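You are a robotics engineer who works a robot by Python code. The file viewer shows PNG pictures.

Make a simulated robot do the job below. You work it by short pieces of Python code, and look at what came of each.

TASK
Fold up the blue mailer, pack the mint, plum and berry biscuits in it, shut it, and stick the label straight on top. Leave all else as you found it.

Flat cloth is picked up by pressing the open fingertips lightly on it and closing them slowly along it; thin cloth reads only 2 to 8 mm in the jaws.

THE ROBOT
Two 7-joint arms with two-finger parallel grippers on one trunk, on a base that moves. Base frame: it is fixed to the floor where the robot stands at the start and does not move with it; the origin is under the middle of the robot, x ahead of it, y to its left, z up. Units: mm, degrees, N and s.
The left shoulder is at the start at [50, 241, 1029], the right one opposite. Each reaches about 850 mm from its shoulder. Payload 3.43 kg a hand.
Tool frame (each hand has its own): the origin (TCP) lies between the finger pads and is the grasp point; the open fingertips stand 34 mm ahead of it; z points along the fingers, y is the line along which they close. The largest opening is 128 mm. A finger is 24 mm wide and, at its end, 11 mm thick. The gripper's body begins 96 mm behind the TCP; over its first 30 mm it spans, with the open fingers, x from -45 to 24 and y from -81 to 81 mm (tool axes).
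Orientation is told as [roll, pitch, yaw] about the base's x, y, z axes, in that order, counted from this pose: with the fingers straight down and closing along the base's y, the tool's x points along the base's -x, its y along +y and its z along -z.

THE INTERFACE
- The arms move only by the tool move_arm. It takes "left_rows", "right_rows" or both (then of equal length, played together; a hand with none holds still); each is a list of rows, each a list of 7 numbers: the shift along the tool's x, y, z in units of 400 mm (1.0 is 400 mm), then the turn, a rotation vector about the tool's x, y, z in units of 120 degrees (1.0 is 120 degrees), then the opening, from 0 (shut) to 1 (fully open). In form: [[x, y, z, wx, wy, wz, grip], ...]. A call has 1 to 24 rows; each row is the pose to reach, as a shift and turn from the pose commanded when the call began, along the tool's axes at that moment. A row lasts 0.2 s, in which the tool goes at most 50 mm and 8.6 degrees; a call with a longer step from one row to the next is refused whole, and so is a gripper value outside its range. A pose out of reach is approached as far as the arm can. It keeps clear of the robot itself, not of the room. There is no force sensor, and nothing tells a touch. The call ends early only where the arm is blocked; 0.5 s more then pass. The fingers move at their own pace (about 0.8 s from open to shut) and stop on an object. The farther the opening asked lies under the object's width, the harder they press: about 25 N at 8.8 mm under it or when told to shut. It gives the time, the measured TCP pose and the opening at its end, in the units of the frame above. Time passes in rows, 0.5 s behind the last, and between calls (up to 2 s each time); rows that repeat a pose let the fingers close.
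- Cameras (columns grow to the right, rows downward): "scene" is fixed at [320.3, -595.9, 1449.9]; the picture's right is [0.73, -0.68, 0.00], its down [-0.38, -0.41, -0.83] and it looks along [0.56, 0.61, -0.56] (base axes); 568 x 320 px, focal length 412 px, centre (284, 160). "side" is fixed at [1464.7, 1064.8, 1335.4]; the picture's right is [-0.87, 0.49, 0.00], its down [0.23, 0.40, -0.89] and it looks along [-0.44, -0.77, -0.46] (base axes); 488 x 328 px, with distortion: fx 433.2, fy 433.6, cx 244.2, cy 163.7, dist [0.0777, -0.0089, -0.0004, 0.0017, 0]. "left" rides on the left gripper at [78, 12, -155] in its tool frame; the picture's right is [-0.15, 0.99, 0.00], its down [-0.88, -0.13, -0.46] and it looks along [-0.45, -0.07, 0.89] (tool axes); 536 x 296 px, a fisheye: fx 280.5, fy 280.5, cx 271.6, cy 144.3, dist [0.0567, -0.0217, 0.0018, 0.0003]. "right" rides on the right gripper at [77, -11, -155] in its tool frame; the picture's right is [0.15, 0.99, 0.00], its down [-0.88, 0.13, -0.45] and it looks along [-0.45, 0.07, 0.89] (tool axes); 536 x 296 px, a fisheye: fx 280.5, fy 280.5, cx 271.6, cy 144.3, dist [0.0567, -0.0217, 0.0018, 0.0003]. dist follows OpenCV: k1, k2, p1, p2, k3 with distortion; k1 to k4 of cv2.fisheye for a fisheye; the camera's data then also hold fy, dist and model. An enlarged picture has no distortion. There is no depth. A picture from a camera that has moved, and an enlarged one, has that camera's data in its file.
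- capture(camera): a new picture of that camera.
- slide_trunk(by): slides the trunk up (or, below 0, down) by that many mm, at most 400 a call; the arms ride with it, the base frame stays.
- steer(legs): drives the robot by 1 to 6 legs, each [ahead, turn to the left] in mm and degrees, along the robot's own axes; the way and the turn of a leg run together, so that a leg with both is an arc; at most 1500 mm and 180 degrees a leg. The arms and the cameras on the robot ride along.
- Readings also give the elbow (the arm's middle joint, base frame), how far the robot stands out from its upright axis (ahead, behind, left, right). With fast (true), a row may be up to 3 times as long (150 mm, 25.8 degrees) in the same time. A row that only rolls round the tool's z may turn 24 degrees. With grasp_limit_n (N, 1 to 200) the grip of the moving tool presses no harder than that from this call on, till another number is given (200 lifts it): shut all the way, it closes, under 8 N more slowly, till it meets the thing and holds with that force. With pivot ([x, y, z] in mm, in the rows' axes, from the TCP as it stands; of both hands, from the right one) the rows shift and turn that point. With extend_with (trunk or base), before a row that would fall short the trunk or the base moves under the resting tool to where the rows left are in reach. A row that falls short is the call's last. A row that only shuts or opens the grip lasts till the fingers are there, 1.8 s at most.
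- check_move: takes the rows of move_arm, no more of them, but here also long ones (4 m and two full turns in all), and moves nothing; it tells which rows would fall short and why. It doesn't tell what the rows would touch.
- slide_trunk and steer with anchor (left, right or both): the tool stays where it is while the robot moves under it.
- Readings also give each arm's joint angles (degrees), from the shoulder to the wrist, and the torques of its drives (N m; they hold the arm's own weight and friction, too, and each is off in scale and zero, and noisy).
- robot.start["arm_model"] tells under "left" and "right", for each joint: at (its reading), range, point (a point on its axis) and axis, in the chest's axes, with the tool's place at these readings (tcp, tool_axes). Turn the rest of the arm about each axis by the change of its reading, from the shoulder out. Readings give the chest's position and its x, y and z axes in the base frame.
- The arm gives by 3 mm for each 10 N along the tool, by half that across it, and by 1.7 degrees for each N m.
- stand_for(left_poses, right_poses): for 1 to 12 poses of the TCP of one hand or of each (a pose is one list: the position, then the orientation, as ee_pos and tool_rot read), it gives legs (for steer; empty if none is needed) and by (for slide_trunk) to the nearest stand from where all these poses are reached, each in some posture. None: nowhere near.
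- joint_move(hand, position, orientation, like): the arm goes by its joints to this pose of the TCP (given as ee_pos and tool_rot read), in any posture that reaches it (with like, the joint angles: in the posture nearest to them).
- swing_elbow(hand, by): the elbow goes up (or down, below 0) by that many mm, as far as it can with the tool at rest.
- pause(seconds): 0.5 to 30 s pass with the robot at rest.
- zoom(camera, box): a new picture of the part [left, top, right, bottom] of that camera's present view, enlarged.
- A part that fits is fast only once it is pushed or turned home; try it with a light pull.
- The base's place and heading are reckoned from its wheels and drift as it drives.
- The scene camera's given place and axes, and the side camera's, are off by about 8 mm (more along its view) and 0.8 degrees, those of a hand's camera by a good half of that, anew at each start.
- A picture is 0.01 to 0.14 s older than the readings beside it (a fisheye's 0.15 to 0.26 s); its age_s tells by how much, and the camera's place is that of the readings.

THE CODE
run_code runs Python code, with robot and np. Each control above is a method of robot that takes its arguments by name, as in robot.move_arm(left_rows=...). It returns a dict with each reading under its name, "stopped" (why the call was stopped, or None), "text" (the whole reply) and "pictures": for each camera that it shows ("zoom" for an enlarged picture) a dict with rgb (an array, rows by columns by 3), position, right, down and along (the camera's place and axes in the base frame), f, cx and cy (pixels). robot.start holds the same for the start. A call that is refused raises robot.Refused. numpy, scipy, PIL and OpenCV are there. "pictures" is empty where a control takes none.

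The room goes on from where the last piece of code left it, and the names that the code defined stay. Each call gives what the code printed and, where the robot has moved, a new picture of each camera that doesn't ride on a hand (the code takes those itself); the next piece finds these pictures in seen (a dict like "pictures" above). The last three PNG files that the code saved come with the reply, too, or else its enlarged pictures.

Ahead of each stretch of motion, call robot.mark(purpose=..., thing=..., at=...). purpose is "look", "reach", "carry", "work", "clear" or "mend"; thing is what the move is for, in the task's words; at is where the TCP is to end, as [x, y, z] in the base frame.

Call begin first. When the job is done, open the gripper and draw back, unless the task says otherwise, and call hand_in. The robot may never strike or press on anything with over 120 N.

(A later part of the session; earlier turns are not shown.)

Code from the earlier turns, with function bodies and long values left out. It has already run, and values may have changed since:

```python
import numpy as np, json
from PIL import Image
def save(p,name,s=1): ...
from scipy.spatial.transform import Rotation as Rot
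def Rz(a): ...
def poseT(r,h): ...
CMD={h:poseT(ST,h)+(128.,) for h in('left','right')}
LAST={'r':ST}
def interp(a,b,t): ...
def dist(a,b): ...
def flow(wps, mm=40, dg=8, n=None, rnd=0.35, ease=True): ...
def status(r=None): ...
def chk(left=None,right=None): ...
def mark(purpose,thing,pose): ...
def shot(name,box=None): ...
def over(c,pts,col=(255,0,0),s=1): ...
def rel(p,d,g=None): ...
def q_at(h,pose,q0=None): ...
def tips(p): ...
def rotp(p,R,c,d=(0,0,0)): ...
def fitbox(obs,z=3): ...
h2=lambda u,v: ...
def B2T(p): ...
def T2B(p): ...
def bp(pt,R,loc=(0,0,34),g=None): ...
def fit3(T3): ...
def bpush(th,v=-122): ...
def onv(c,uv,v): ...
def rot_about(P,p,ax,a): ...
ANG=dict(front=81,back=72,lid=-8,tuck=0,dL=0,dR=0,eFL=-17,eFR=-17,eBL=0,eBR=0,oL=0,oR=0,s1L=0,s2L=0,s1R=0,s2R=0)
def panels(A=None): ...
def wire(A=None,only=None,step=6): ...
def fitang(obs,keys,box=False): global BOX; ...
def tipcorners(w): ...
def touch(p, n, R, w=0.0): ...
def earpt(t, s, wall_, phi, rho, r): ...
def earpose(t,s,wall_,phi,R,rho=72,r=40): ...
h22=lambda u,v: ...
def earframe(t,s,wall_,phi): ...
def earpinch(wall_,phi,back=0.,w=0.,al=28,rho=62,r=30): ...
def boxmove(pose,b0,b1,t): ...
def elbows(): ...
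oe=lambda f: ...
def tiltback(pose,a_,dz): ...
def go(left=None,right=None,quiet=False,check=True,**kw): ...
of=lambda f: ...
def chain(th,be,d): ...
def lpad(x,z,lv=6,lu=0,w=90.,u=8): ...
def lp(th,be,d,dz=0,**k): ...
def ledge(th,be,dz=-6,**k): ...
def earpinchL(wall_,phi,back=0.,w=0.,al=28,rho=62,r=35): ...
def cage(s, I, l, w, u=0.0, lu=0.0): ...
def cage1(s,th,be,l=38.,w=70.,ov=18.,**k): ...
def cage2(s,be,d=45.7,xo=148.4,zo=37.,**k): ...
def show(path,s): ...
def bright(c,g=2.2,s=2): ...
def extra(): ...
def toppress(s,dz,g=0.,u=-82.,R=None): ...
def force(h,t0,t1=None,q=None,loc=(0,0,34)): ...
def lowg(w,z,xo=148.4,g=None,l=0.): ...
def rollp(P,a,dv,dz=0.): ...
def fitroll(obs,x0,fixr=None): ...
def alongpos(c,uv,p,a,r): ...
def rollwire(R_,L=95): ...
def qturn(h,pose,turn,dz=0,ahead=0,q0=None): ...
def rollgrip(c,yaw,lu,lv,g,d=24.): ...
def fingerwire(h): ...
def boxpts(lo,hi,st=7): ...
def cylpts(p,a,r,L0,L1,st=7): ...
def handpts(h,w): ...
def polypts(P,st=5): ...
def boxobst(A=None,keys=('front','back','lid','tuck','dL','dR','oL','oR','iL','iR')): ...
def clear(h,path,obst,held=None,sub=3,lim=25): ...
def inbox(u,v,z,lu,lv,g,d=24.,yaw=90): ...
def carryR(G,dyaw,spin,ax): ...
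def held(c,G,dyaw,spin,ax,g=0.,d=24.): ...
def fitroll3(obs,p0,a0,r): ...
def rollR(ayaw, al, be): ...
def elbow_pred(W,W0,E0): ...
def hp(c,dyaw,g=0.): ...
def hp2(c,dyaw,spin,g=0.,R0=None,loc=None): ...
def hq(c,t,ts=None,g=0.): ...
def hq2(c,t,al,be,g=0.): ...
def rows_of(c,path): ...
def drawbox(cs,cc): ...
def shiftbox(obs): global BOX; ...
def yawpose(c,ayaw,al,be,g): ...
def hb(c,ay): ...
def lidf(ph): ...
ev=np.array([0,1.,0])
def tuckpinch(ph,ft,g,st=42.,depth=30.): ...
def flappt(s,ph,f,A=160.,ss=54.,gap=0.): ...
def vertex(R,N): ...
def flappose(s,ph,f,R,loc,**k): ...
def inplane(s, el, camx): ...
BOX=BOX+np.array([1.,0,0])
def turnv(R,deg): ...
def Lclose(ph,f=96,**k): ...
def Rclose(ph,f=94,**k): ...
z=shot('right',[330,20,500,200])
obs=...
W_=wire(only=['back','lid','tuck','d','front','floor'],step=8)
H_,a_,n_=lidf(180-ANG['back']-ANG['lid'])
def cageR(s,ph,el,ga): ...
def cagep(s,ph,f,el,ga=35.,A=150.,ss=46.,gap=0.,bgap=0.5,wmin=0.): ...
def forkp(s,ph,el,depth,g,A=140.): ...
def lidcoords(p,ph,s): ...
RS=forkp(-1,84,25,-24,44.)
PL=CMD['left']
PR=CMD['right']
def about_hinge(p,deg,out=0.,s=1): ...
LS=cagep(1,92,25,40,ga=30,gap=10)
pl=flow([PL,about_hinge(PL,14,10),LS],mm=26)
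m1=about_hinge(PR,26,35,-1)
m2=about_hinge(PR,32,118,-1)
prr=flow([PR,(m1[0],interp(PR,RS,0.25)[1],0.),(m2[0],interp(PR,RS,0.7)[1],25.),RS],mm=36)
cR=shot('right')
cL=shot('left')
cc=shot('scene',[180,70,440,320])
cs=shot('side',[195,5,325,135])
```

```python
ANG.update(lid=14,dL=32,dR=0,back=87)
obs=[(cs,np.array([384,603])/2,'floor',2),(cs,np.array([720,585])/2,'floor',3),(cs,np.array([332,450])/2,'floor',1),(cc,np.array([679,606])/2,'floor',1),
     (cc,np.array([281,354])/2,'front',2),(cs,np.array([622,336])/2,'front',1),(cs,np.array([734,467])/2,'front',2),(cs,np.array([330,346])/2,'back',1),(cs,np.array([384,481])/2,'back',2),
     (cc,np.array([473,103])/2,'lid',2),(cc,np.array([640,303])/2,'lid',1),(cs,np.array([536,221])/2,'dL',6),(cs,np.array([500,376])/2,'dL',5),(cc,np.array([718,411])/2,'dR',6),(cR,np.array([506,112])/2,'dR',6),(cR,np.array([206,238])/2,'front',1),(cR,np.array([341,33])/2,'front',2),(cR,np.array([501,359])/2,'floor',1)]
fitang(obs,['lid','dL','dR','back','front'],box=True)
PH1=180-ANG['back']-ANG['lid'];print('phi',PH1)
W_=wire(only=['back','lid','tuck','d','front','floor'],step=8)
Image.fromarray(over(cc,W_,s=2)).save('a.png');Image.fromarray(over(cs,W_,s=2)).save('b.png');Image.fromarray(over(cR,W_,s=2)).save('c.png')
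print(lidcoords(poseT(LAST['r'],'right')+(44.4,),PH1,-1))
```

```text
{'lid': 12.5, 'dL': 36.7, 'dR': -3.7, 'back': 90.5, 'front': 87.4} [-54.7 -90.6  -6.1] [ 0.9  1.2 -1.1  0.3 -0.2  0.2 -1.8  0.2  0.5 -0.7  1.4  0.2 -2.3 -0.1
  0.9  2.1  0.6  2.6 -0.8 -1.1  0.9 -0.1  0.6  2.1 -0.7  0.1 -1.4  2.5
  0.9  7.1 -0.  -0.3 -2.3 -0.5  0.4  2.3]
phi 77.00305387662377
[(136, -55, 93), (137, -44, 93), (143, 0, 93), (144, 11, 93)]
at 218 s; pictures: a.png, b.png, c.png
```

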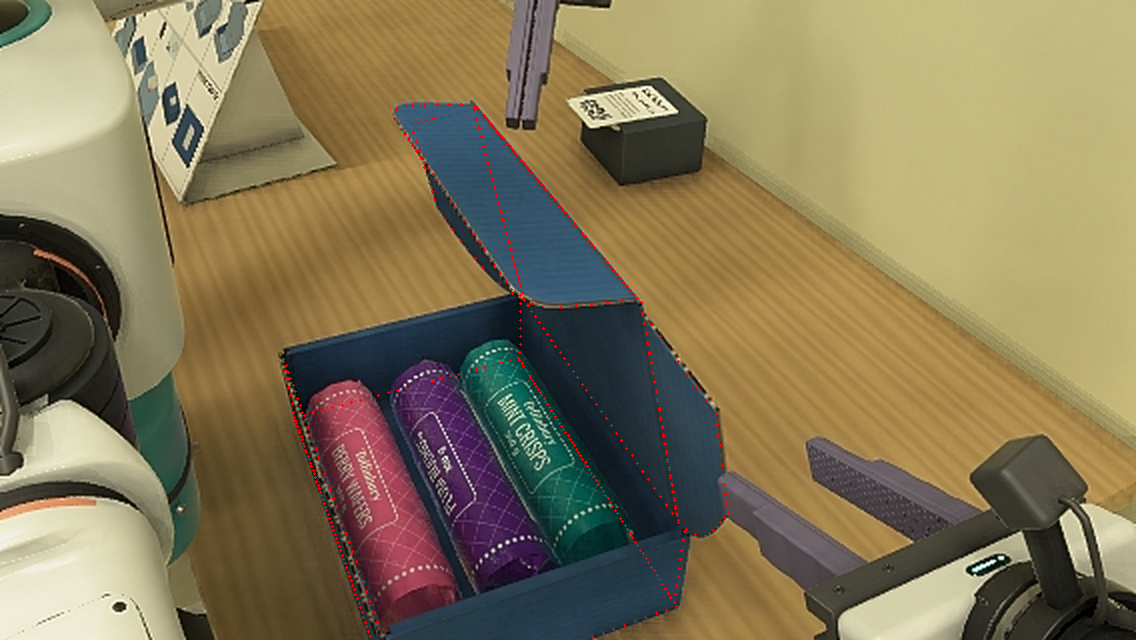

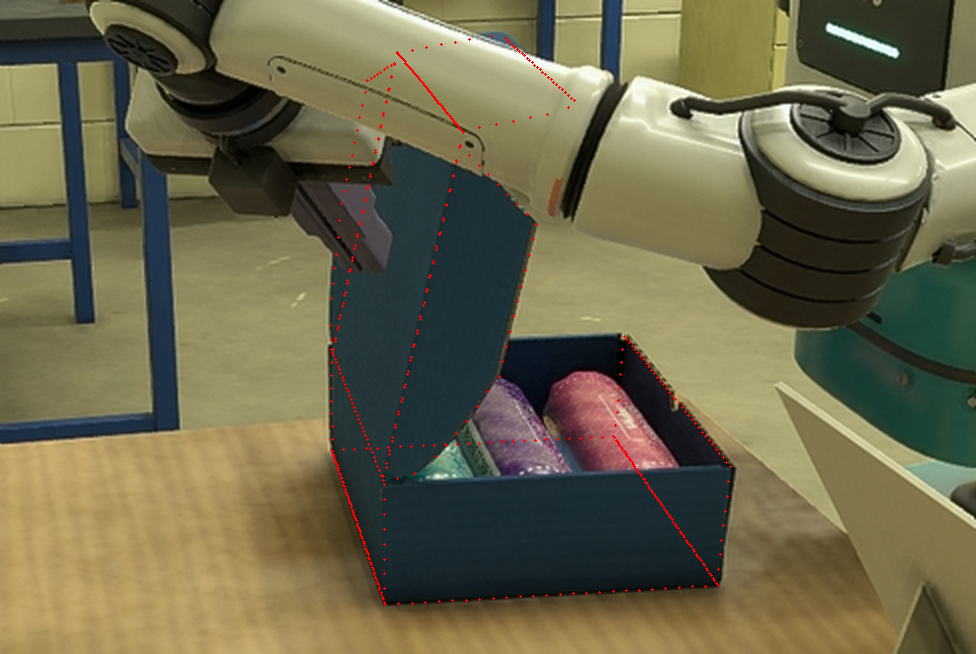

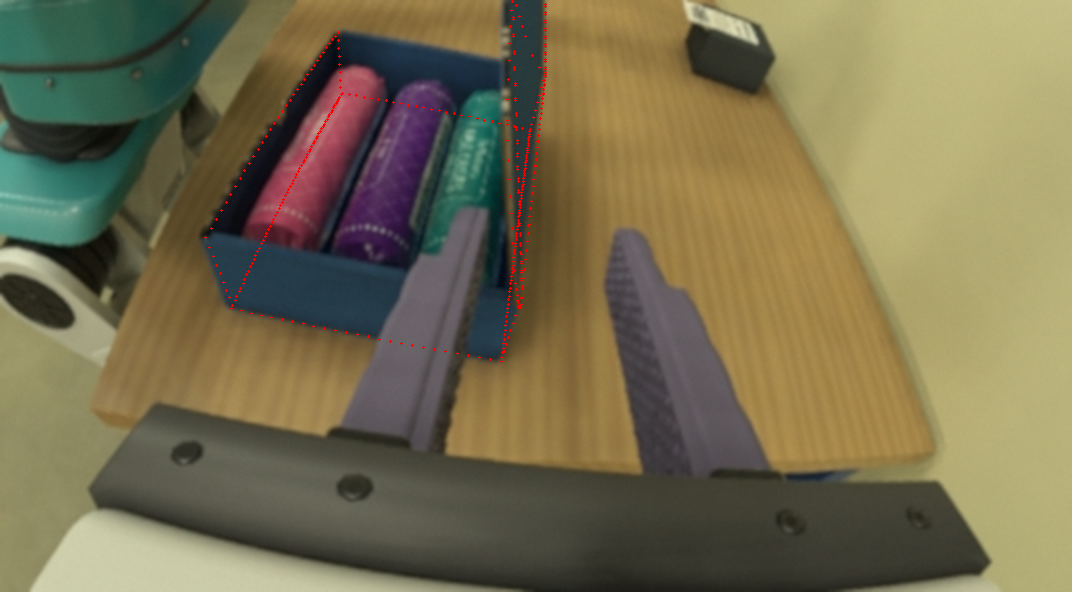

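```python
ANG['back']=90.;ANG['lid']=13.
fk_=[forkp(-1,79,25,-8,44.),forkp(-1,78,25,30,44.),forkp(-1,77.5,25,58,30.),forkp(-1,77.5,25,58,0.)]
up=[forkp(-1,p,25,58,0.) for p in(82,87,91,92)]
fl=[30,38,46,54,62,70,78,86,94,102,110,118,124]
cl=[cagep(1,92,f,40,ga=30+5*(f-30)/94) for f in fl]
print([round(p[2]) for p in cl])
chk(left=[CMD['left']]*8+cl,right=fk_+up)
mark('mend','right flap, to hold the lid',fk_[-1])
ok=go(right=fk_);extra()
if ok and LAST['r']['right_gripper_width']<5:
    ok=go(right=up);extra()
    mark('work','left flap of the lid',cl[-1])
    ok=ok and go(left=cl[:7]);extra()
cR=shot('right');cL=shot('left');cc=shot('scene',[180,70,440,320])
W_=wire(dict(lid=-2,dL=78,dR=0),only=['back','lid','tuck','d','front','floor'],step=8)
Image.fromarray(over(cc,W_,s=2)).save('a.png');Image.fromarray(over(cL,W_,s=2)).save('b.png')
```

```text
[18, 25, 32, 39, 44, 49, 53, 56, 58, 59, 59, 57, 55]
21 rows: every row is in reach
left tcp [ 99.5 100.2 250.4] dev [-0.1  1.8  1.5] rot [-0.1  0.2  0. ] w 1.8 q [83, 26, -62, 59, -55, 108, -78] tq [11.74, 3.36, 3.88, 3.33, 0.84, 0.07, -0.13]
right tcp [  -1.8 -273.5  230.1] dev [-0.4 -0.1  1.1] rot [0.4 0.7 0.3] w 2.4 q [87, 94, -89, 109, -26, 66, -93] tq [6.16, -0.38, 8.06, -0.89, 0.95, -0.81, -0.13]
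chest [-386.2   11.3  335.3] t 219.3
elbows [array([-49., 371., 311.]), array([-337., -539.,  335.])]
left tcp [100.  100.3 250.3] dev [0.4 1.9 1.4] rot [-0.1  0.2  0. ] w 1.8 q [83, 26, -62, 59, -55, 108, -78] tq [12.66, 2.3, 4.23, 3.27, 0.95, 0.14, -0.16]
right tcp [  37.3 -276.9  233. ] dev [0.1 0.6 0.5] rot [0.3 0.2 0.2] w 2.4 q [87, 83, -88, 95, -26, 74, -80] tq [9.55, 0.67, 9.83, -0.41, 2.33, -0.67, 0.18]
chest [-385.7   11.2  335.2] t 220.4
elbows [array([-49., 371., 311.]), array([-278., -534.,  335.])]
left tcp [ 71.3  57.9 251.1] dev [0.1 2.2 1.5] rot [-0.1  0.5  0.1] w 53.0 q [82, 24, -62, 67, -54, 103, -73] tq [12.47, 1.23, 4.56, 4.24, 1.5, -0.39, -0.1]
right tcp [  37.5 -278.7  235. ] dev [ 0.3 -1.2  2.5] rot [ 0.3 -0.1 -0.1] w 2.4 q [88, 83, -88, 95, -26, 74, -80] tq [9.36, -1.11, 9.59, 0.7, 2.94, -0.65, 0.26]
chest [-385.7   11.1  335.3] t 222.1
elbows [array([-44., 362., 300.]), array([-282., -536.,  334.])]
at 222 s; pictures: scene, side, a.png, b.png
```

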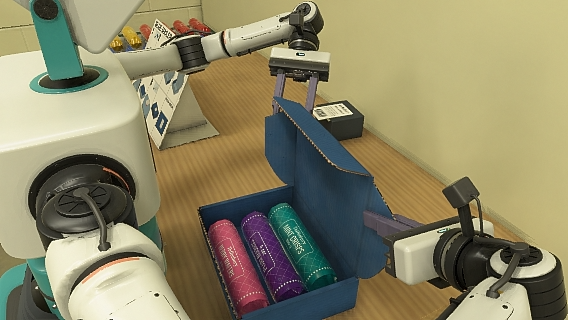

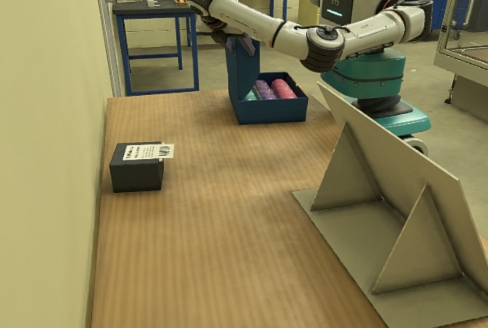

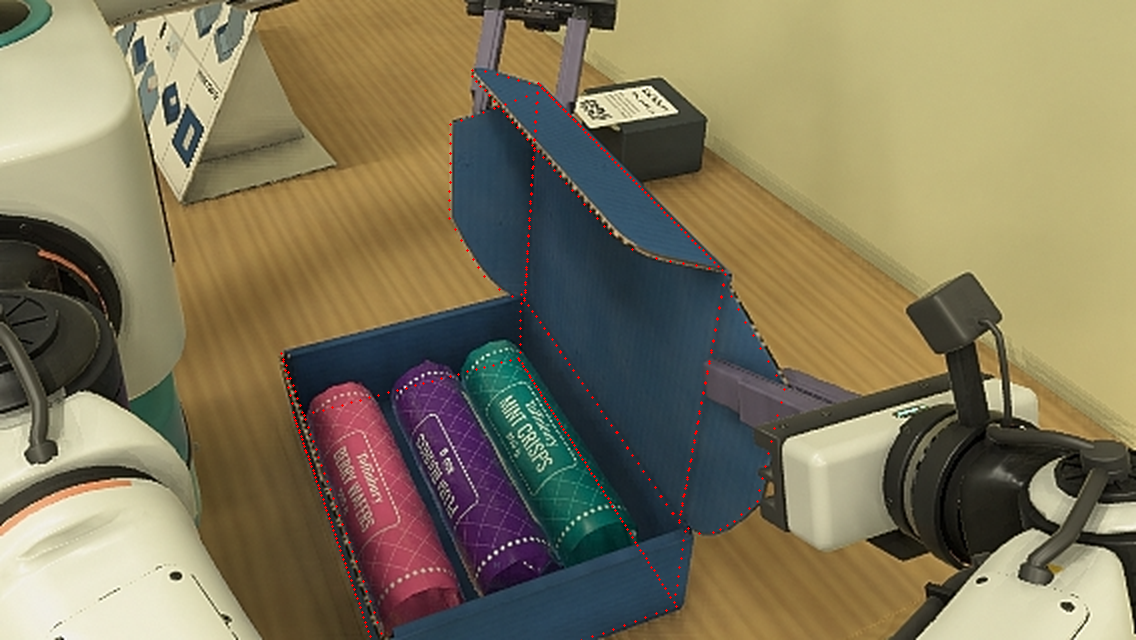

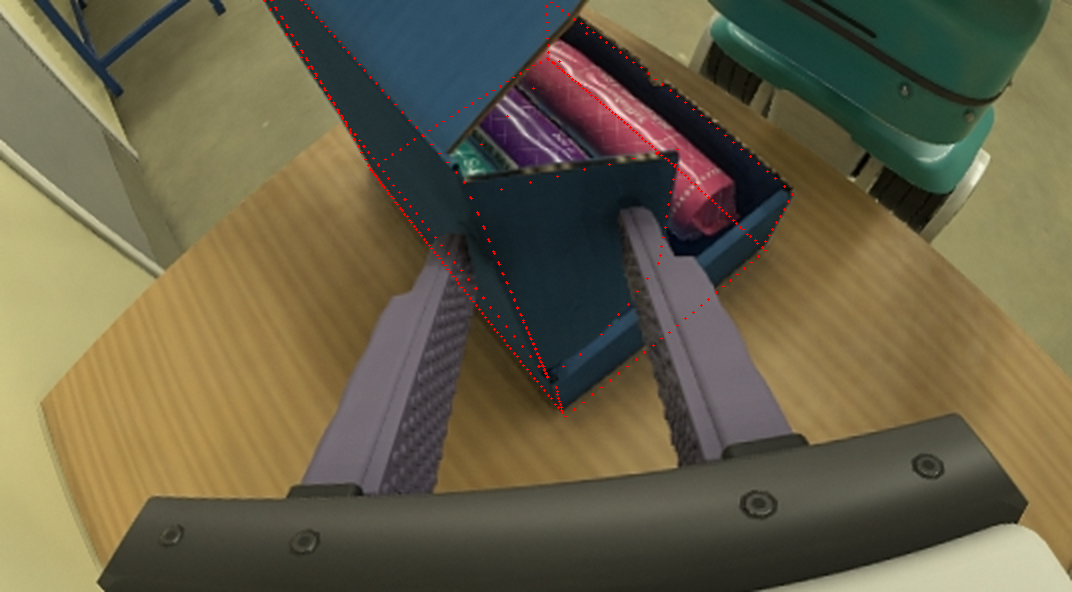

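```python
ok=go(left=cl[7:12]);extra()
Ro=forkp(-1,92,25,58,24.)
RS2=cagep(-1,92,0,25,ga=25,gap=8)
wr=[Ro,forkp(-1,92,25,-5,24.),(forkp(-1,95,25,-32,10.)[0],interp(Ro,RS2,0.3)[1],8.),cagep(-1,92,0,25,ga=22,gap=22,ss=80),RS2]
prr=flow(wr,mm=30)
clear('right',prr[3:],boxobst(dict(lid=-2,dL=118,dR=0)))
if ok:
    mark('reach','right flap of the lid',RS2)
    ok=go(right=[Ro]) and go(right=prr);extra()
cR=shot('right');cL=shot('left');cc=shot('scene',[180,70,440,320])
W_=wire(dict(lid=-2,dL=116,dR=0),only=['back','lid','tuck','d','front','floor'],step=8)
Image.fromarray(over(cc,W_,s=2)).save('a.png');Image.fromarray(over(cL,W_,s=2)).save('b.png');Image.fromarray(over(cR,W_,s=2)).save('c.png')
```

```text
left tcp [ 65.7  21.2 251.2] dev [-1.5  0.8  1.6] rot [-0.2  0.1 -0.2] w 58.0 q [83, 18, -63, 65, -55, 102, -73] tq [11.81, 1.58, 4.3, 4.25, 1.2, -0.31, -0.13]
right tcp [  37.8 -278.6  234.9] dev [ 0.6 -1.1  2.4] rot [ 0.2 -0.2 -0.3] w 2.4 q [88, 83, -88, 95, -26, 74, -80] tq [9.4, -0.77, 9.5, 0.91, 2.83, -0.37, 0.24]
chest [-386.    10.9  335.5] t 223.6
elbows [array([-38., 331., 307.]), array([-282., -536.,  334.])]
clearance {('fingers', 'dR'): (8.8, 3.0)}
left tcp [ 65.9  20.8 252. ] dev [-1.2  0.4  2.4] rot [-0.2  0.  -0.1] w 57.9 q [83, 18, -63, 65, -55, 102, -73] tq [12.15, 2.26, 4.33, 2.55, 0.87, -0.23, -0.13]
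right tcp [  36.4 -278.2  235.9] dev [-0.8 -0.7  3.4] rot [ 0.3  0.2 -0.1] w 24.3 q [88, 83, -88, 95, -26, 74, -80] tq [7.24, -0.35, 7.5, -0.13, 1.14, -0.16, 0.06]
chest [-386.5   11.3  335.5] t 224.6
elbows [array([-35., 333., 308.]), array([-277., -537.,  335.])]
left tcp [ 66.1  20.9 251.9] dev [-1.1  0.5  2.3] rot [-0.2  0.1 -0.1] w 48.2 q [82, 19, -63, 65, -55, 102, -73] tq [12.0, 2.48, 4.23, 2.7, 0.81, 0.08, -0.22]
right tcp [  69.5 -312.8  244. ] dev [ 1.5 -1.8  2.9] rot [ 0.   0.3 -0. ] w 0.0 q [88, 58, -86, 56, -27, 111, -96] tq [12.18, 0.37, 6.23, 0.33, 1.13, 0.07, 0.05]
chest [-384.9   11.5  339.7] t 227.0
elbows [array([-37., 330., 307.]), array([-157., -481.,  333.])]
at 227 s; pictures: scene, side, a.png, b.png, c.png
```

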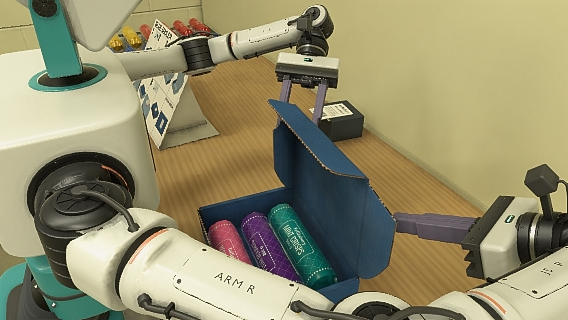

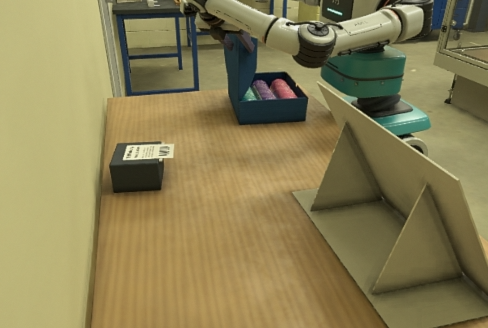

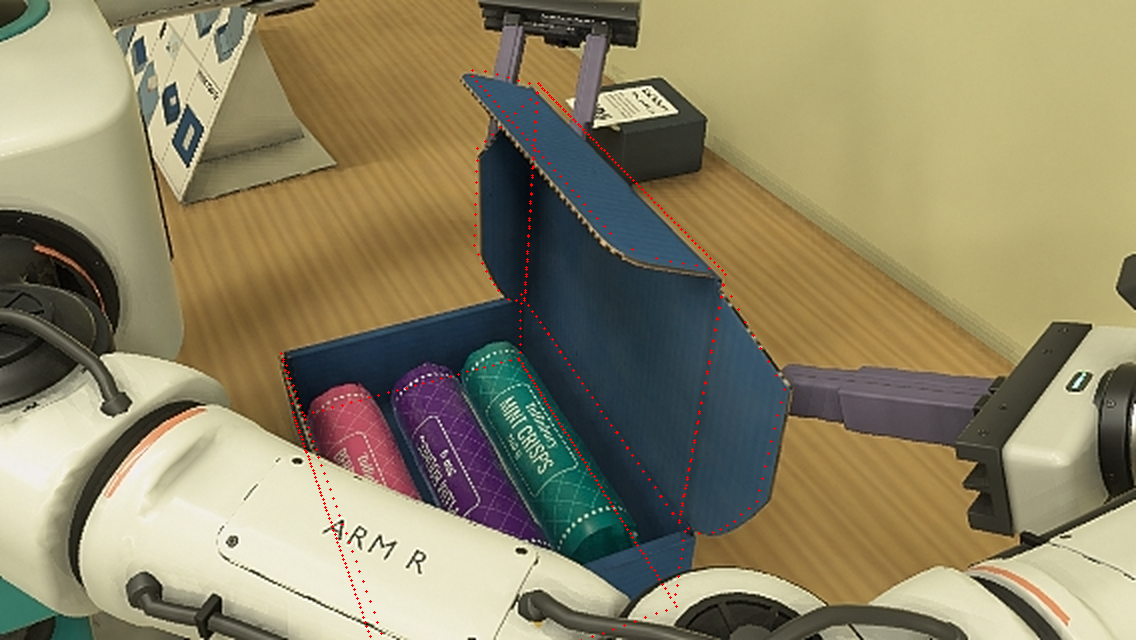

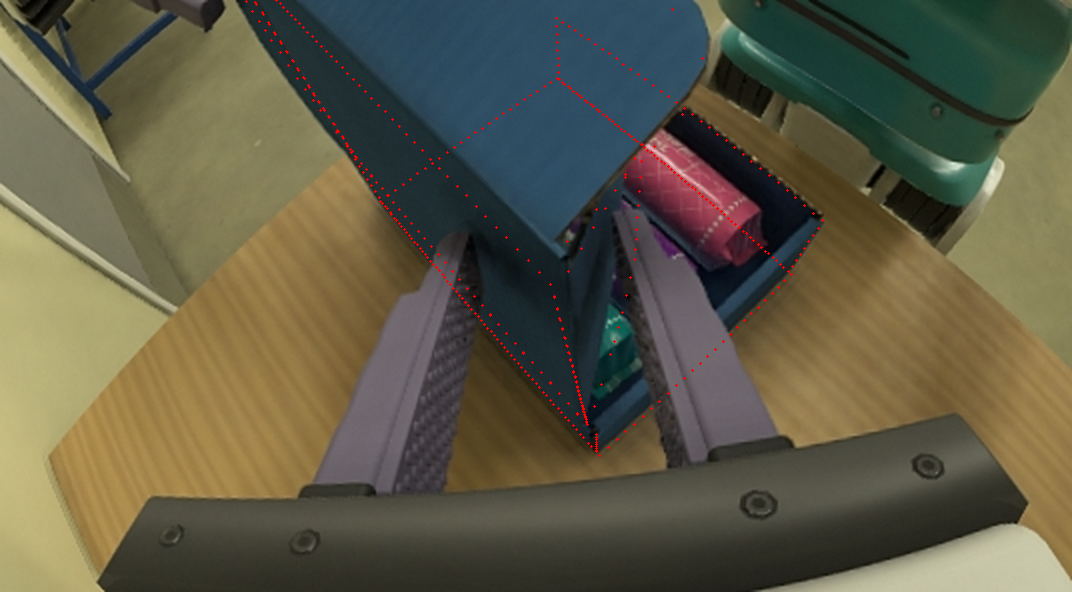

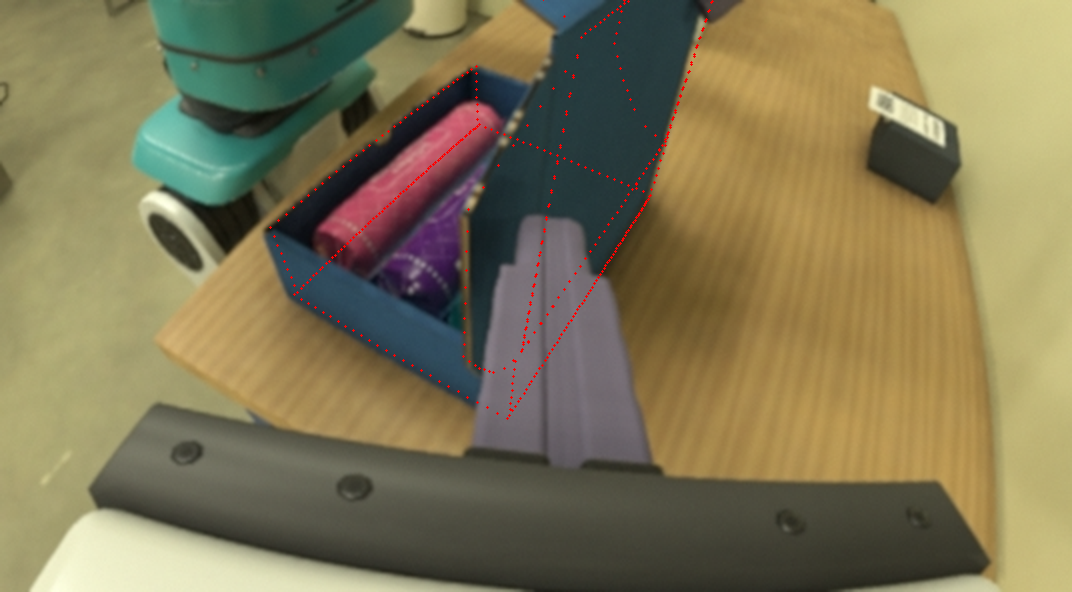

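```python
fr=[0,9,18,27,36,45,54,63,72,81,89,96]
cr=[cagep(-1,91,f,25,ga=25+8*f/96) for f in fr]
print([round(p[2]) for p in cr])
mark('work','right flap of the lid',cr[-1])
ok=go(right=cr);extra()
cR=shot('right');cL=shot('left');cc=shot('scene',[180,70,440,320])
W_=wire(dict(lid=-1,dL=122,dR=94),only=['back','lid','tuck','d','front','floor'],step=8)
Image.fromarray(over(cc,W_,s=2)).save('a.png');Image.fromarray(over(cL,W_,s=2)).save('b.png');Image.fromarray(over(cR,W_,s=2)).save('c.png')
```

```text
[0, 0, 6, 15, 23, 31, 38, 44, 48, 52, 55, 56]
left tcp [ 66.4  22.2 251.3] dev [-0.8  1.8  1.7] rot [-0.   0.1 -0.3] w 57.1 q [83, 18, -63, 65, -54, 102, -73] tq [12.6, 1.54, 4.37, 3.09, 1.11, -0.38, -0.06]
right tcp [  37.1 -247.6  245.4] dev [ 1.2 -0.8  3.1] rot [0.2 0.3 0.2] w 56.0 q [89, 59, -87, 72, -26, 104, -94] tq [11.15, -0.11, 6.78, 0.69, 1.24, -0.11, 0.07]
chest [-385.2   11.5  335.5] t 230.1
elbows [array([-35., 334., 306.]), array([-161., -484.,  333.])]
at 230 s; pictures: scene, side, a.png, b.png, c.png
```

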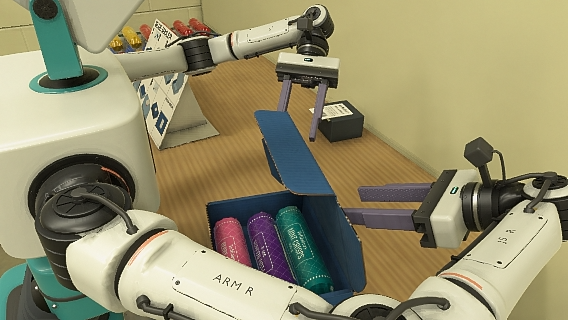

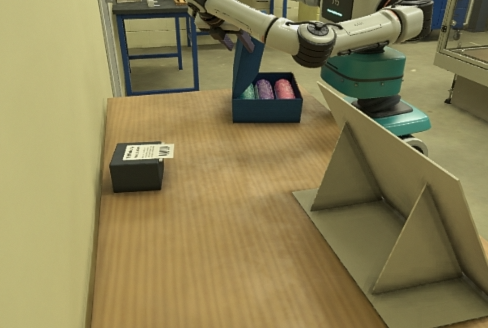

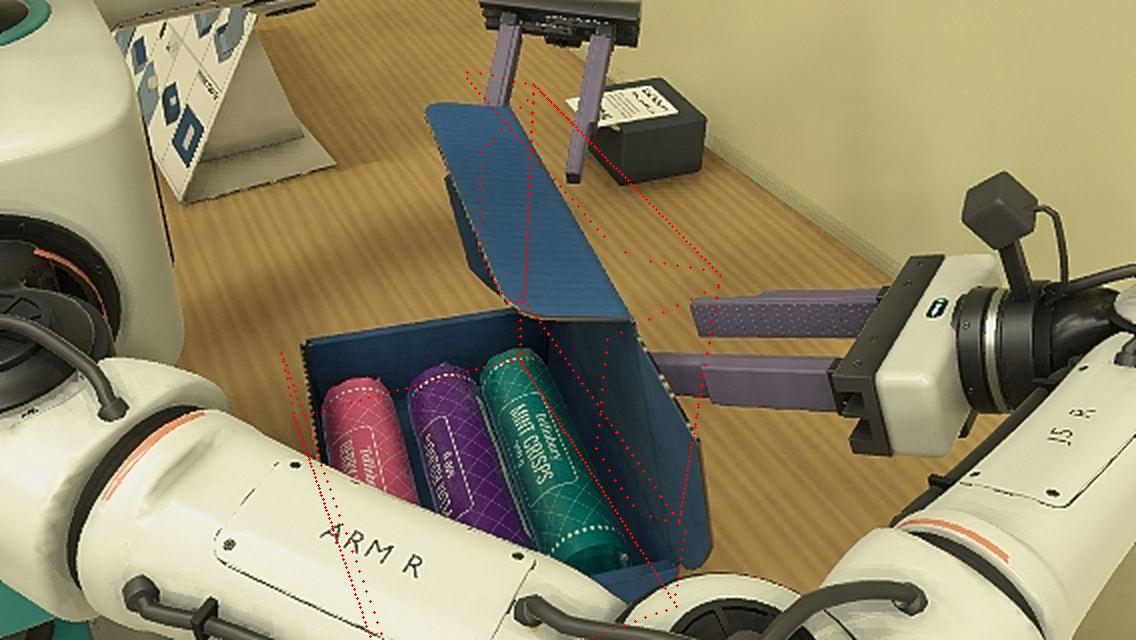

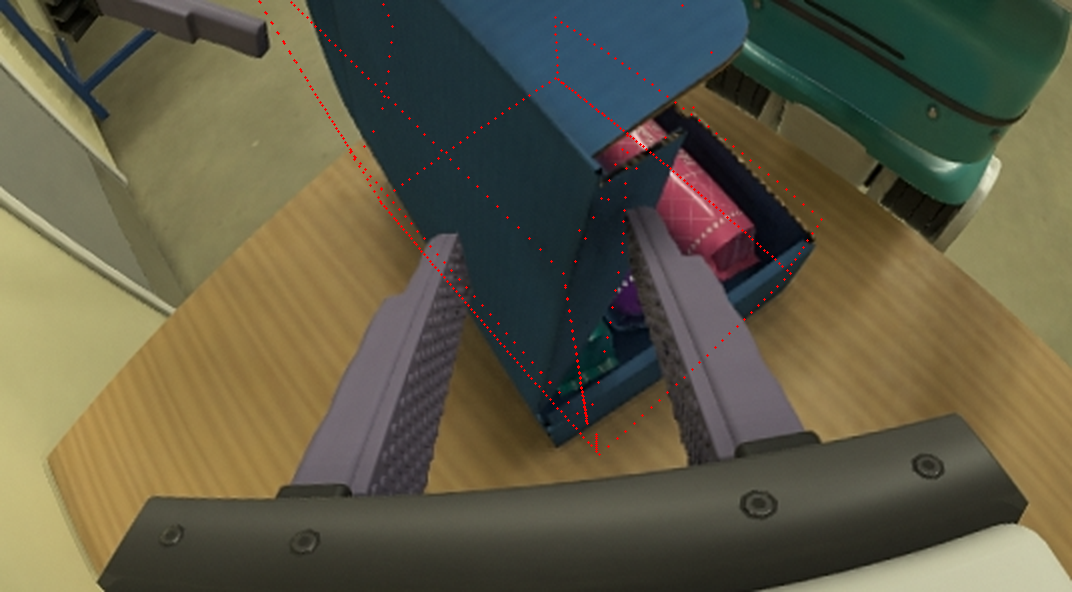

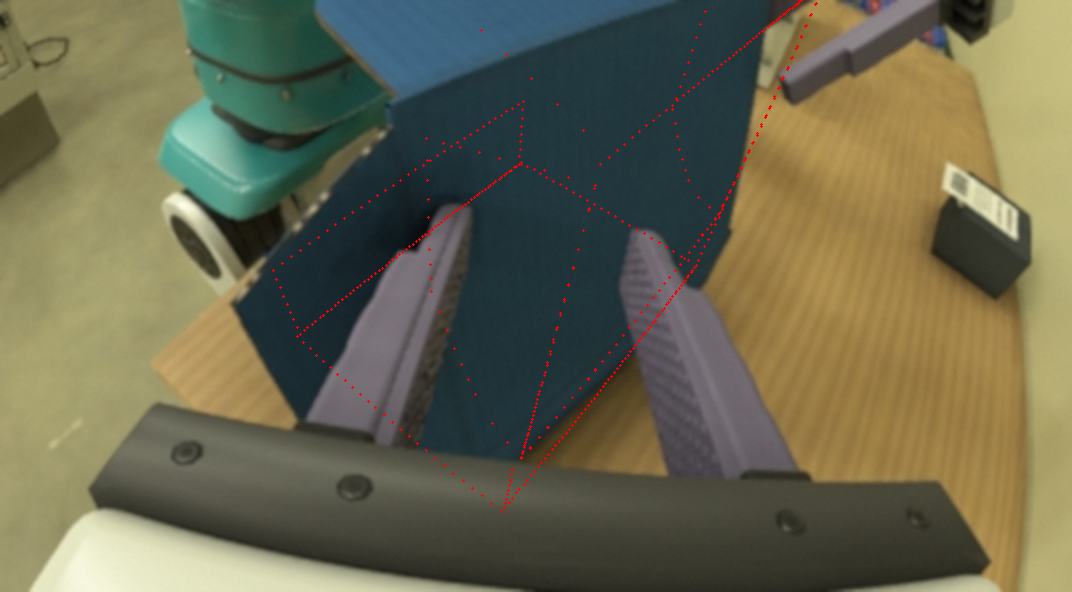

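```python
import inspect
print(BOX, ANG)
status()
```

```text
[-54.70998672 -90.56577256  -6.10564252] {'front': np.float64(87.3565372328691), 'back': 90.0, 'lid': 13.0, 'tuck': 68, 'dL': np.float64(36.724131862907214), 'dR': np.float64(-3.6907172682491023), 'eFL': 90, 'eFR': 90, 'eBL': 90, 'eBR': 90, 'oL': 90, 'oR': 90, 's1L': 90, 's2L': 90, 's1R': 90, 's2R': 90}
left tcp [ 66.4  22.2 251.3] dev [-0.8  1.8  1.7] rot [-0.   0.1 -0.3] w 57.1 q [83, 18, -63, 65, -54, 102, -73] tq [12.6, 1.54, 4.37, 3.09, 1.11, -0.38, -0.06]
right tcp [  37.1 -247.6  245.4] dev [ 1.2 -0.8  3.1] rot [0.2 0.3 0.2] w 56.0 q [89, 59, -87, 72, -26, 104, -94] tq [11.15, -0.11, 6.78, 0.69, 1.24, -0.11, 0.07]
chest [-385.2   11.5  335.5] t 230.1
at 230 s; pictures: none, as the robot has not moved
```

```python
cS=shot('scene',[180,70,440,320]);cD=shot('side',[195,5,325,135]);cL=shot('left');cR=shot('right')
print(cS['rgb'].shape,cD['rgb'].shape)
from PIL import Image
Image.fromarray(cS['rgb']).resize((cS['rgb'].shape[1]*2,cS['rgb'].shape[0]*2),Image.LANCZOS).save('/tmp/a.png')
Image.fromarray(cD['rgb']).resize((cD['rgb'].shape[1]*2,cD['rgb'].shape[0]*2),Image.LANCZOS).save('/tmp/b.png')
Image.fromarray(np.vstack([cL['rgb'],cR['rgb']])).resize((1072,1184),Image.LANCZOS).save('/tmp/c.png')
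```

```text
(320, 568, 3) (327, 488, 3)
at 230 s; pictures: a.png, b.png, c.png
```

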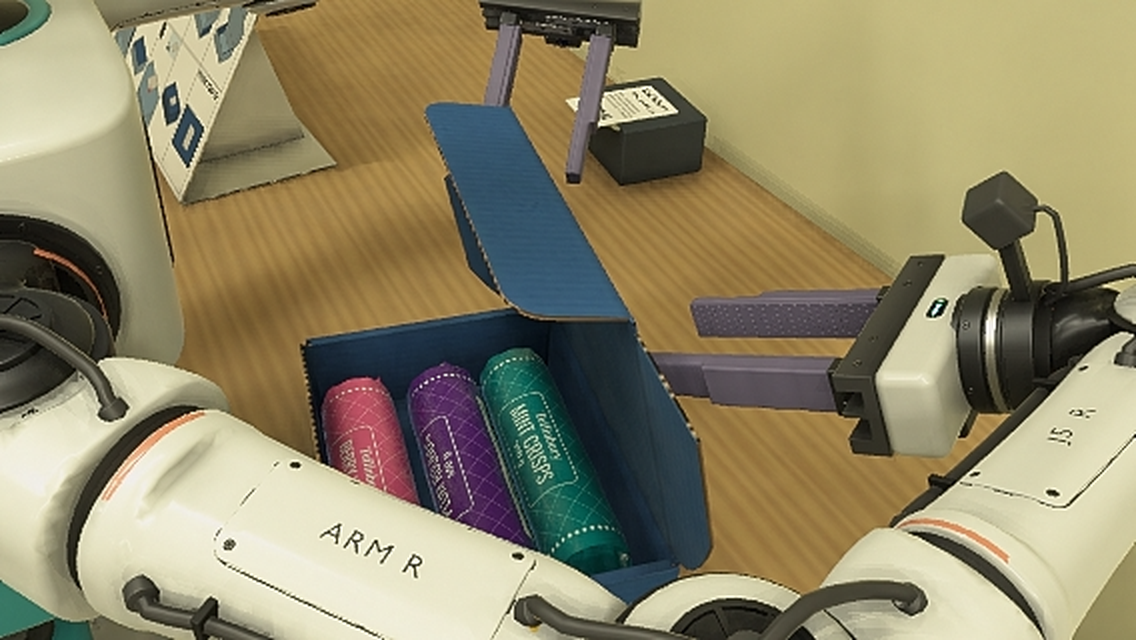

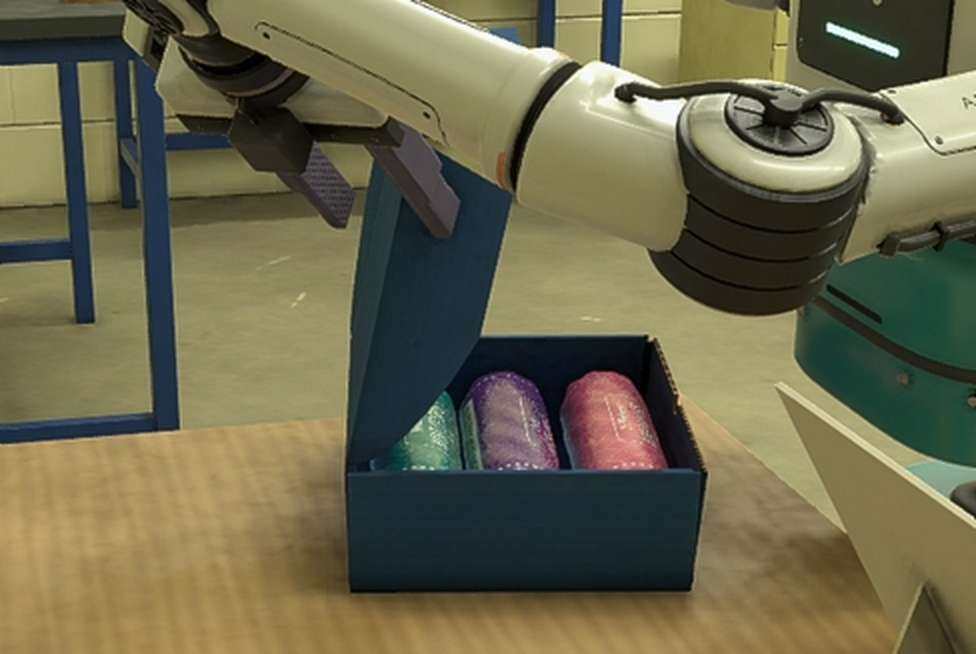

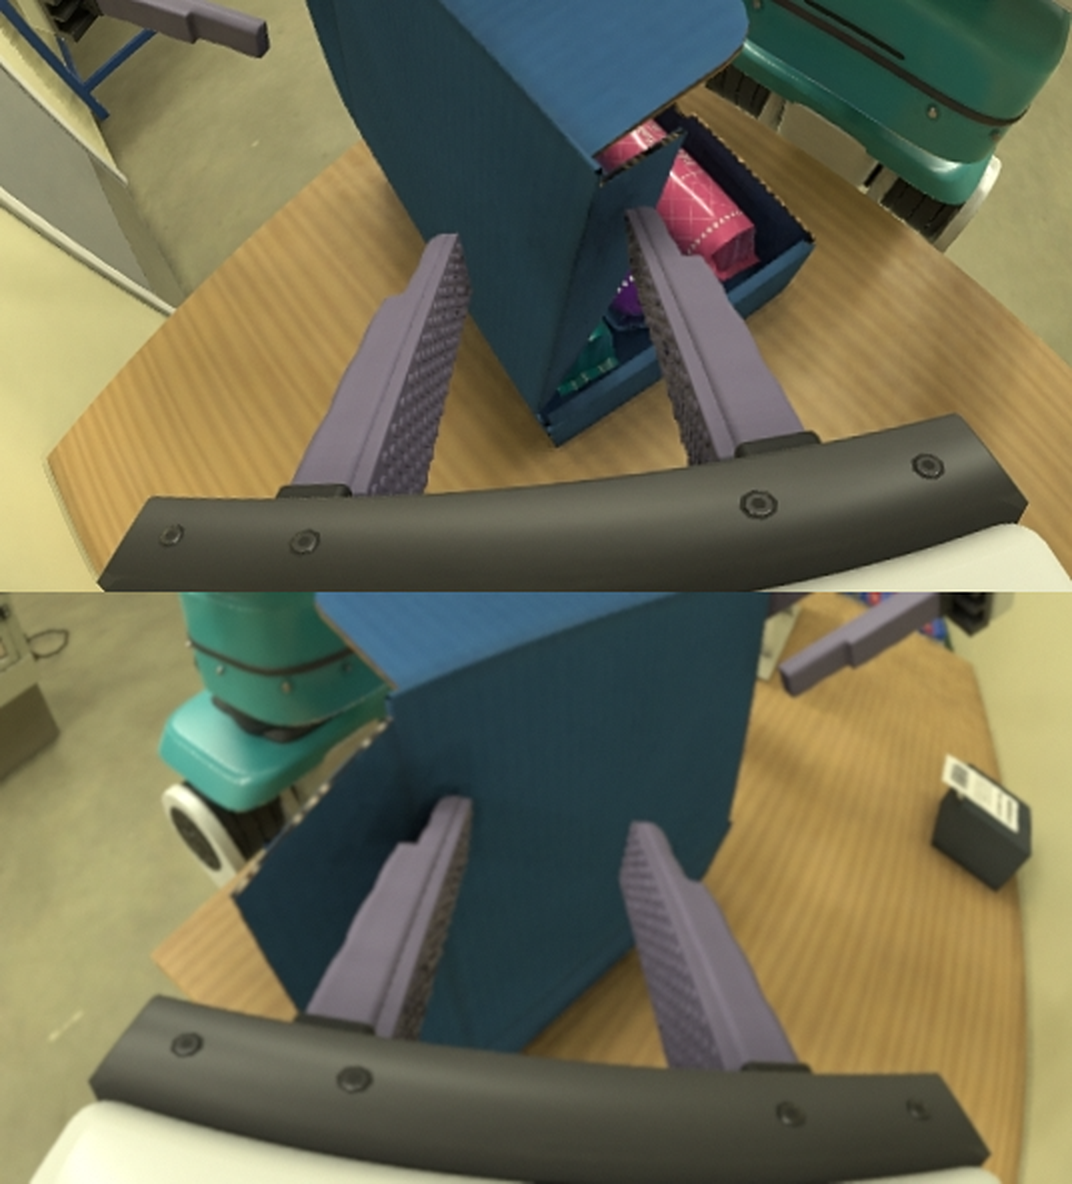

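```python
a=lambda x,y:np.array([x,y])/2
obs=[(cD,a(351,591),'floor',2),(cD,a(691,590),'floor',3),(cD,a(706,470),'front',2),(cD,a(655,337),'front',1),
(cS,a(301,343),'front',2),(cS,a(634,320),'lid',1),(cS,a(508,107),'lid',2),(cS,a(709,555),'dR',5),(cS,a(697,440),'dR',6),
(cL,a(814,240),'front',2),(cL,a(597,170),'lid',2),(cL,a(685,135),'dL',6),(cR,a(392,100),'lid',1),(cR,a(233,303),'dR',6),(cS,a(426,110),'tuck',5),(cS,a(445,178),'dL',6)]
ANG['dL']=90
fitang(obs,['lid','dL','dR','back','front','tuck'],box=True)
W=np.vstack([wire(only=['front','back','lid','tuck','d','o']),fingerwire('left'),fingerwire('right')])
Image.fromarray(over(cS,W,s=2)).save('/tmp/a.png');Image.fromarray(over(cD,W,s=2)).save('/tmp/b.png')
Image.fromarray(np.vstack([over(cL,W,s=2),over(cR,W,s=2)])).save('/tmp/c.png')
ph=180-ANG['back']-ANG['lid'];print(ph)
for h,s in(('left',1),('right',-1)): print(h,lidcoords(poseT(LAST['r'],h)+(LAST['r'][h+'_gripper_width'],),ph,s))
```

```text
{'lid': 12.0, 'dL': 110.3, 'dR': -4.7, 'back': 89.4, 'front': 86.0, 'tuck': 71.7} [-56.1 -97.  -13.8] [ 0.7  1.2 -0.6  0.8 -0.3  1.6 -0.   1.4 -0.1 -0.1 -0.   0.4  1.  -2.3
 -0.1 -7.1 -0.1  1.4  1.   0.9  3.   4.   0.4 -2.8 -0.2  2.2 -3.1  3.7
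  3.   0.1 -0.6  0.1]
78.6202687779793
left [(163, 33, 5), (160, 23, 0), (149, -26, -26), (146, -36, -32)]
right [(144, -58, -60), (146, -50, -53), (155, -9, -16), (157, -1, -9)]
at 230 s; pictures: a.png, b.png, c.png
```

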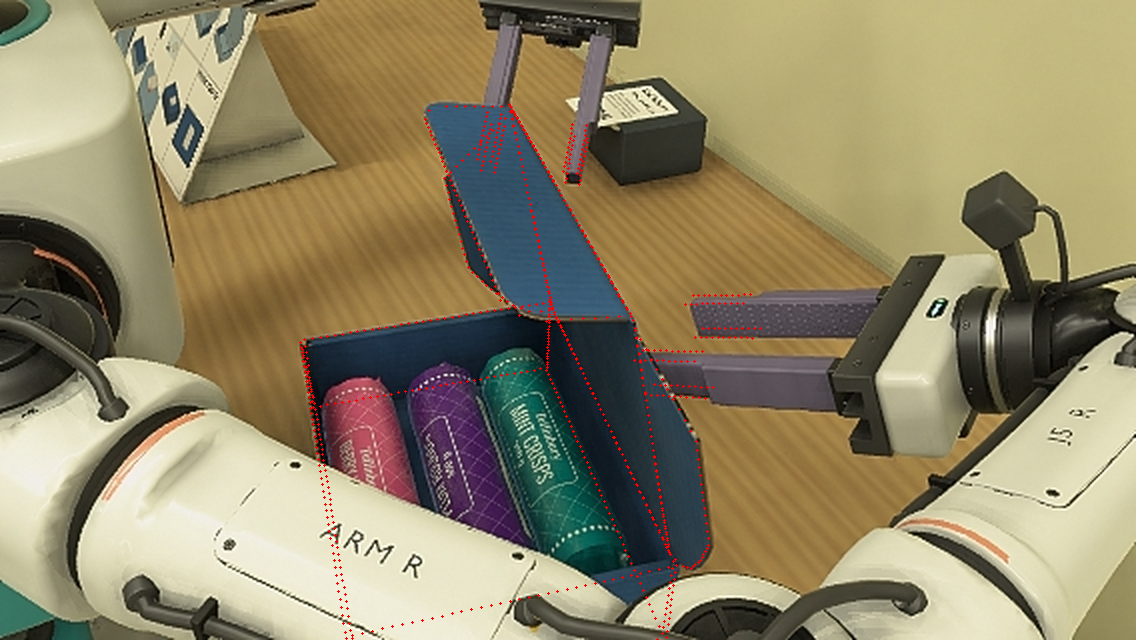

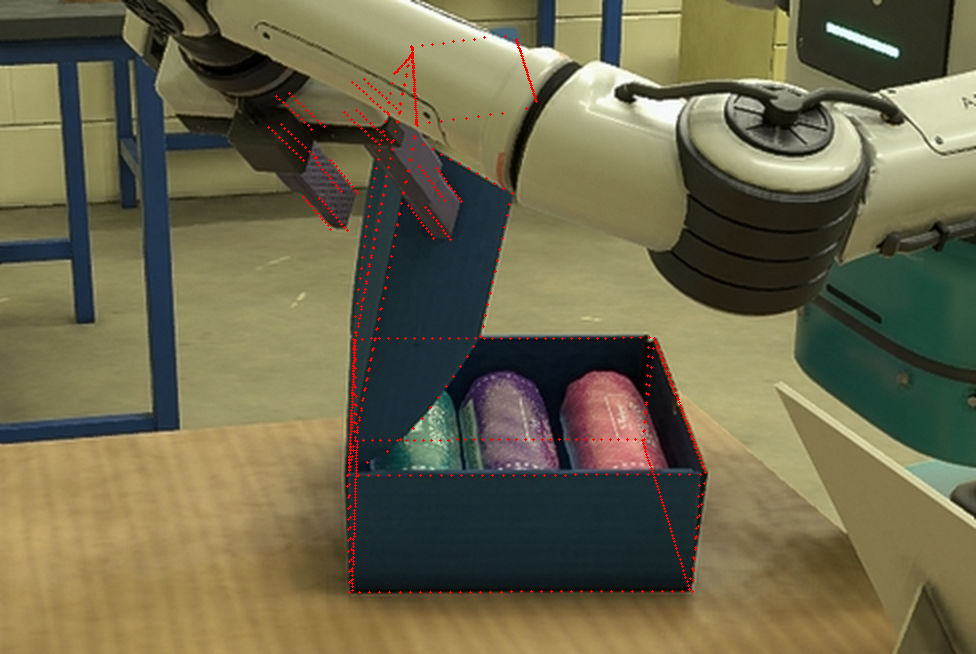

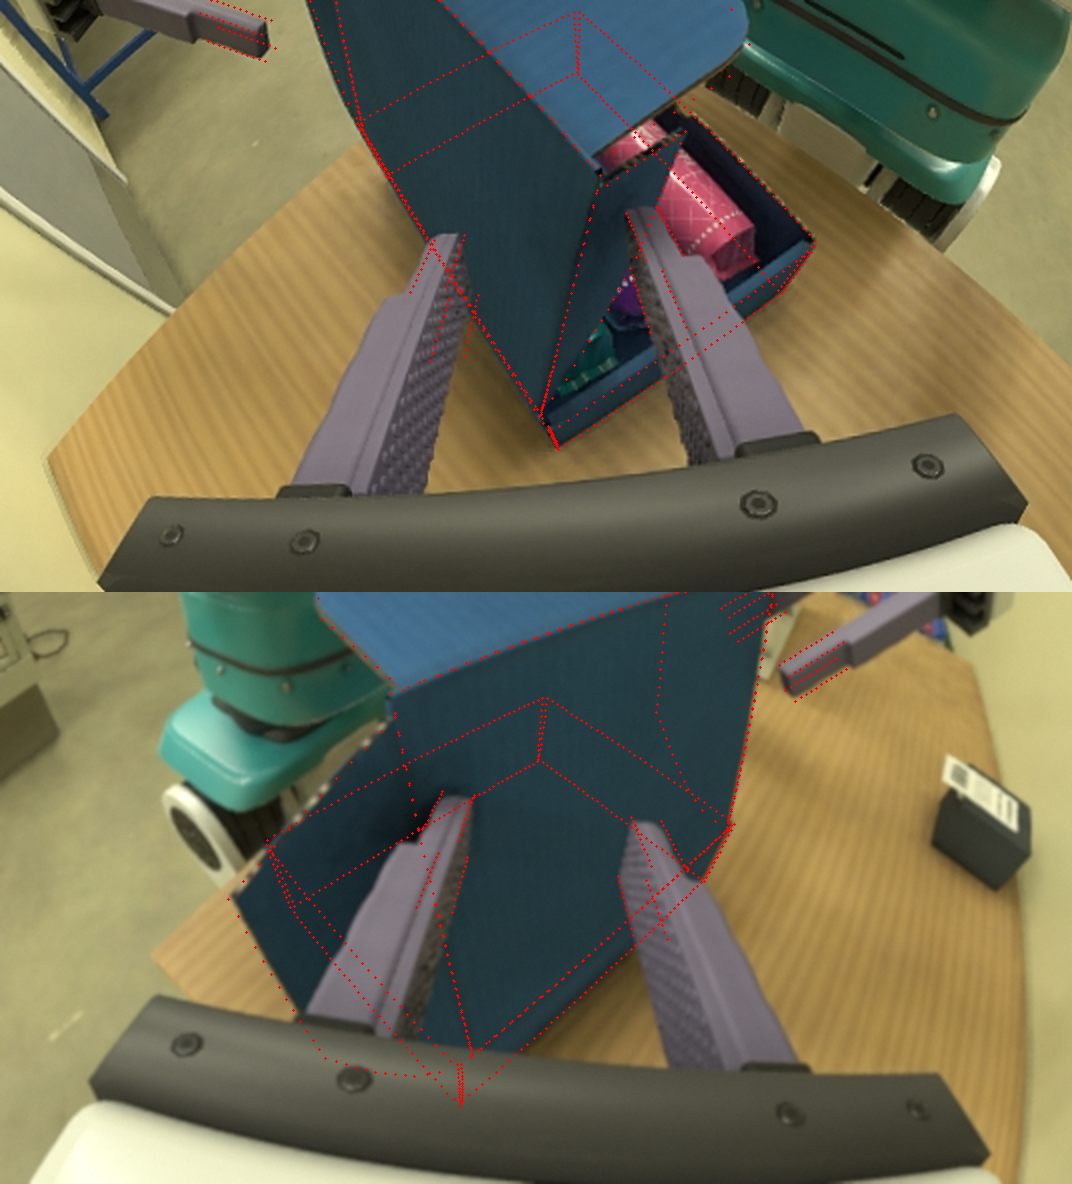

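```python
print([j['range'] for j in robot.start['arm_model']['left']['joints']] if 'joints' in robot.start['arm_model']['left'] else robot.start['arm_model']['left'])
def tuckL(ph,ft,g,st=44.,depth=32.,sl=0.):
    H,a,n=lidf(ph);f=np.radians(ft);t=a*np.cos(f)+n*np.sin(f);s_=np.radians(sl)
    z=-ev*np.cos(s_)-t*np.sin(s_);x=t*np.cos(s_)-ev*np.sin(s_)
    return bp(H+a*209.8+t*st+ev*(131-depth),np.column_stack([x,np.cross(z,x),z]),(0,0,34),g)
q0=LAST['r']['left_joint angles']
for sl in(0,10,20,30):
    p=tuckL(78.6,71.7,26,sl=sl);print(sl,p[0].round(),np.round(dist(CMD['left'],p)),q_at('left',p,q0))
print(CMD['left'][0],CMD['right'][0])
```

```text
{'at': [115.81, 19.96, -88.09, 70.64, -69.94, 107.67, -125.65], 'range': [[-66.0, 170.0], [-23.0, 147.0], [-147.0, 147.0], [2.0, 144.0], [-164.0, 164.0], [-115.0, 115.0], [-172.0, 172.0]], 'point': [[50.0, 176.8, 0.0], [50.0, 241.2, 0.0], [128.7, 272.9, 38.1], [318.2, 328.2, 130.4], [385.6, 266.7, 166.2], [499.2, 108.9, 228.2], [499.2, 108.9, 173.2]], 'axis': [[0.0, -1.0, 0.0], [-0.4354, 0.0, 0.9002], [-0.8461, -0.3414, -0.4093], [0.4454, -0.0313, -0.8948], [-0.5566, 0.7731, -0.3042], [0.8115, 0.5844, 0.0001], [-0.0004, 0.0005, 1.0]], 'slides': [False, False, False, False, False, False, False], 'tcp': [499.3, 108.8, -7.8], 'tool_axes': [[-1.0, -0.0018, -0.0004], [-0.0018, 1.0, -0.0005], [0.0004, -0.0005, -1.0]]}
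0 [ -3.  27. 289.] [81. 87.] (array([  35.,   26.,  -20.,  108.,  -60.,   75., -133.]), np.float64(0.0), 36)
10 [ -9.  28. 290.] [87. 86.] (array([  30.,   32.,  -20.,  119.,  -66.,   63., -127.]), np.float64(0.0), 25)
20 [-15.  28. 291.] [92. 86.] (array([  29.,   43.,  -25.,  129.,  -72.,   46., -119.]), np.float64(0.0), 15)
30 [-21.  27. 291.] [98. 87.] (array([ 42.,  60., -45., 139., -88.,  22., -99.]), np.float64(0.0), 5)
[ 67.17979638  20.42043579 249.68730544] [  35.86066683 -246.7578749   242.38474428]
at 230 s; pictures: none, as the robot has not moved
```

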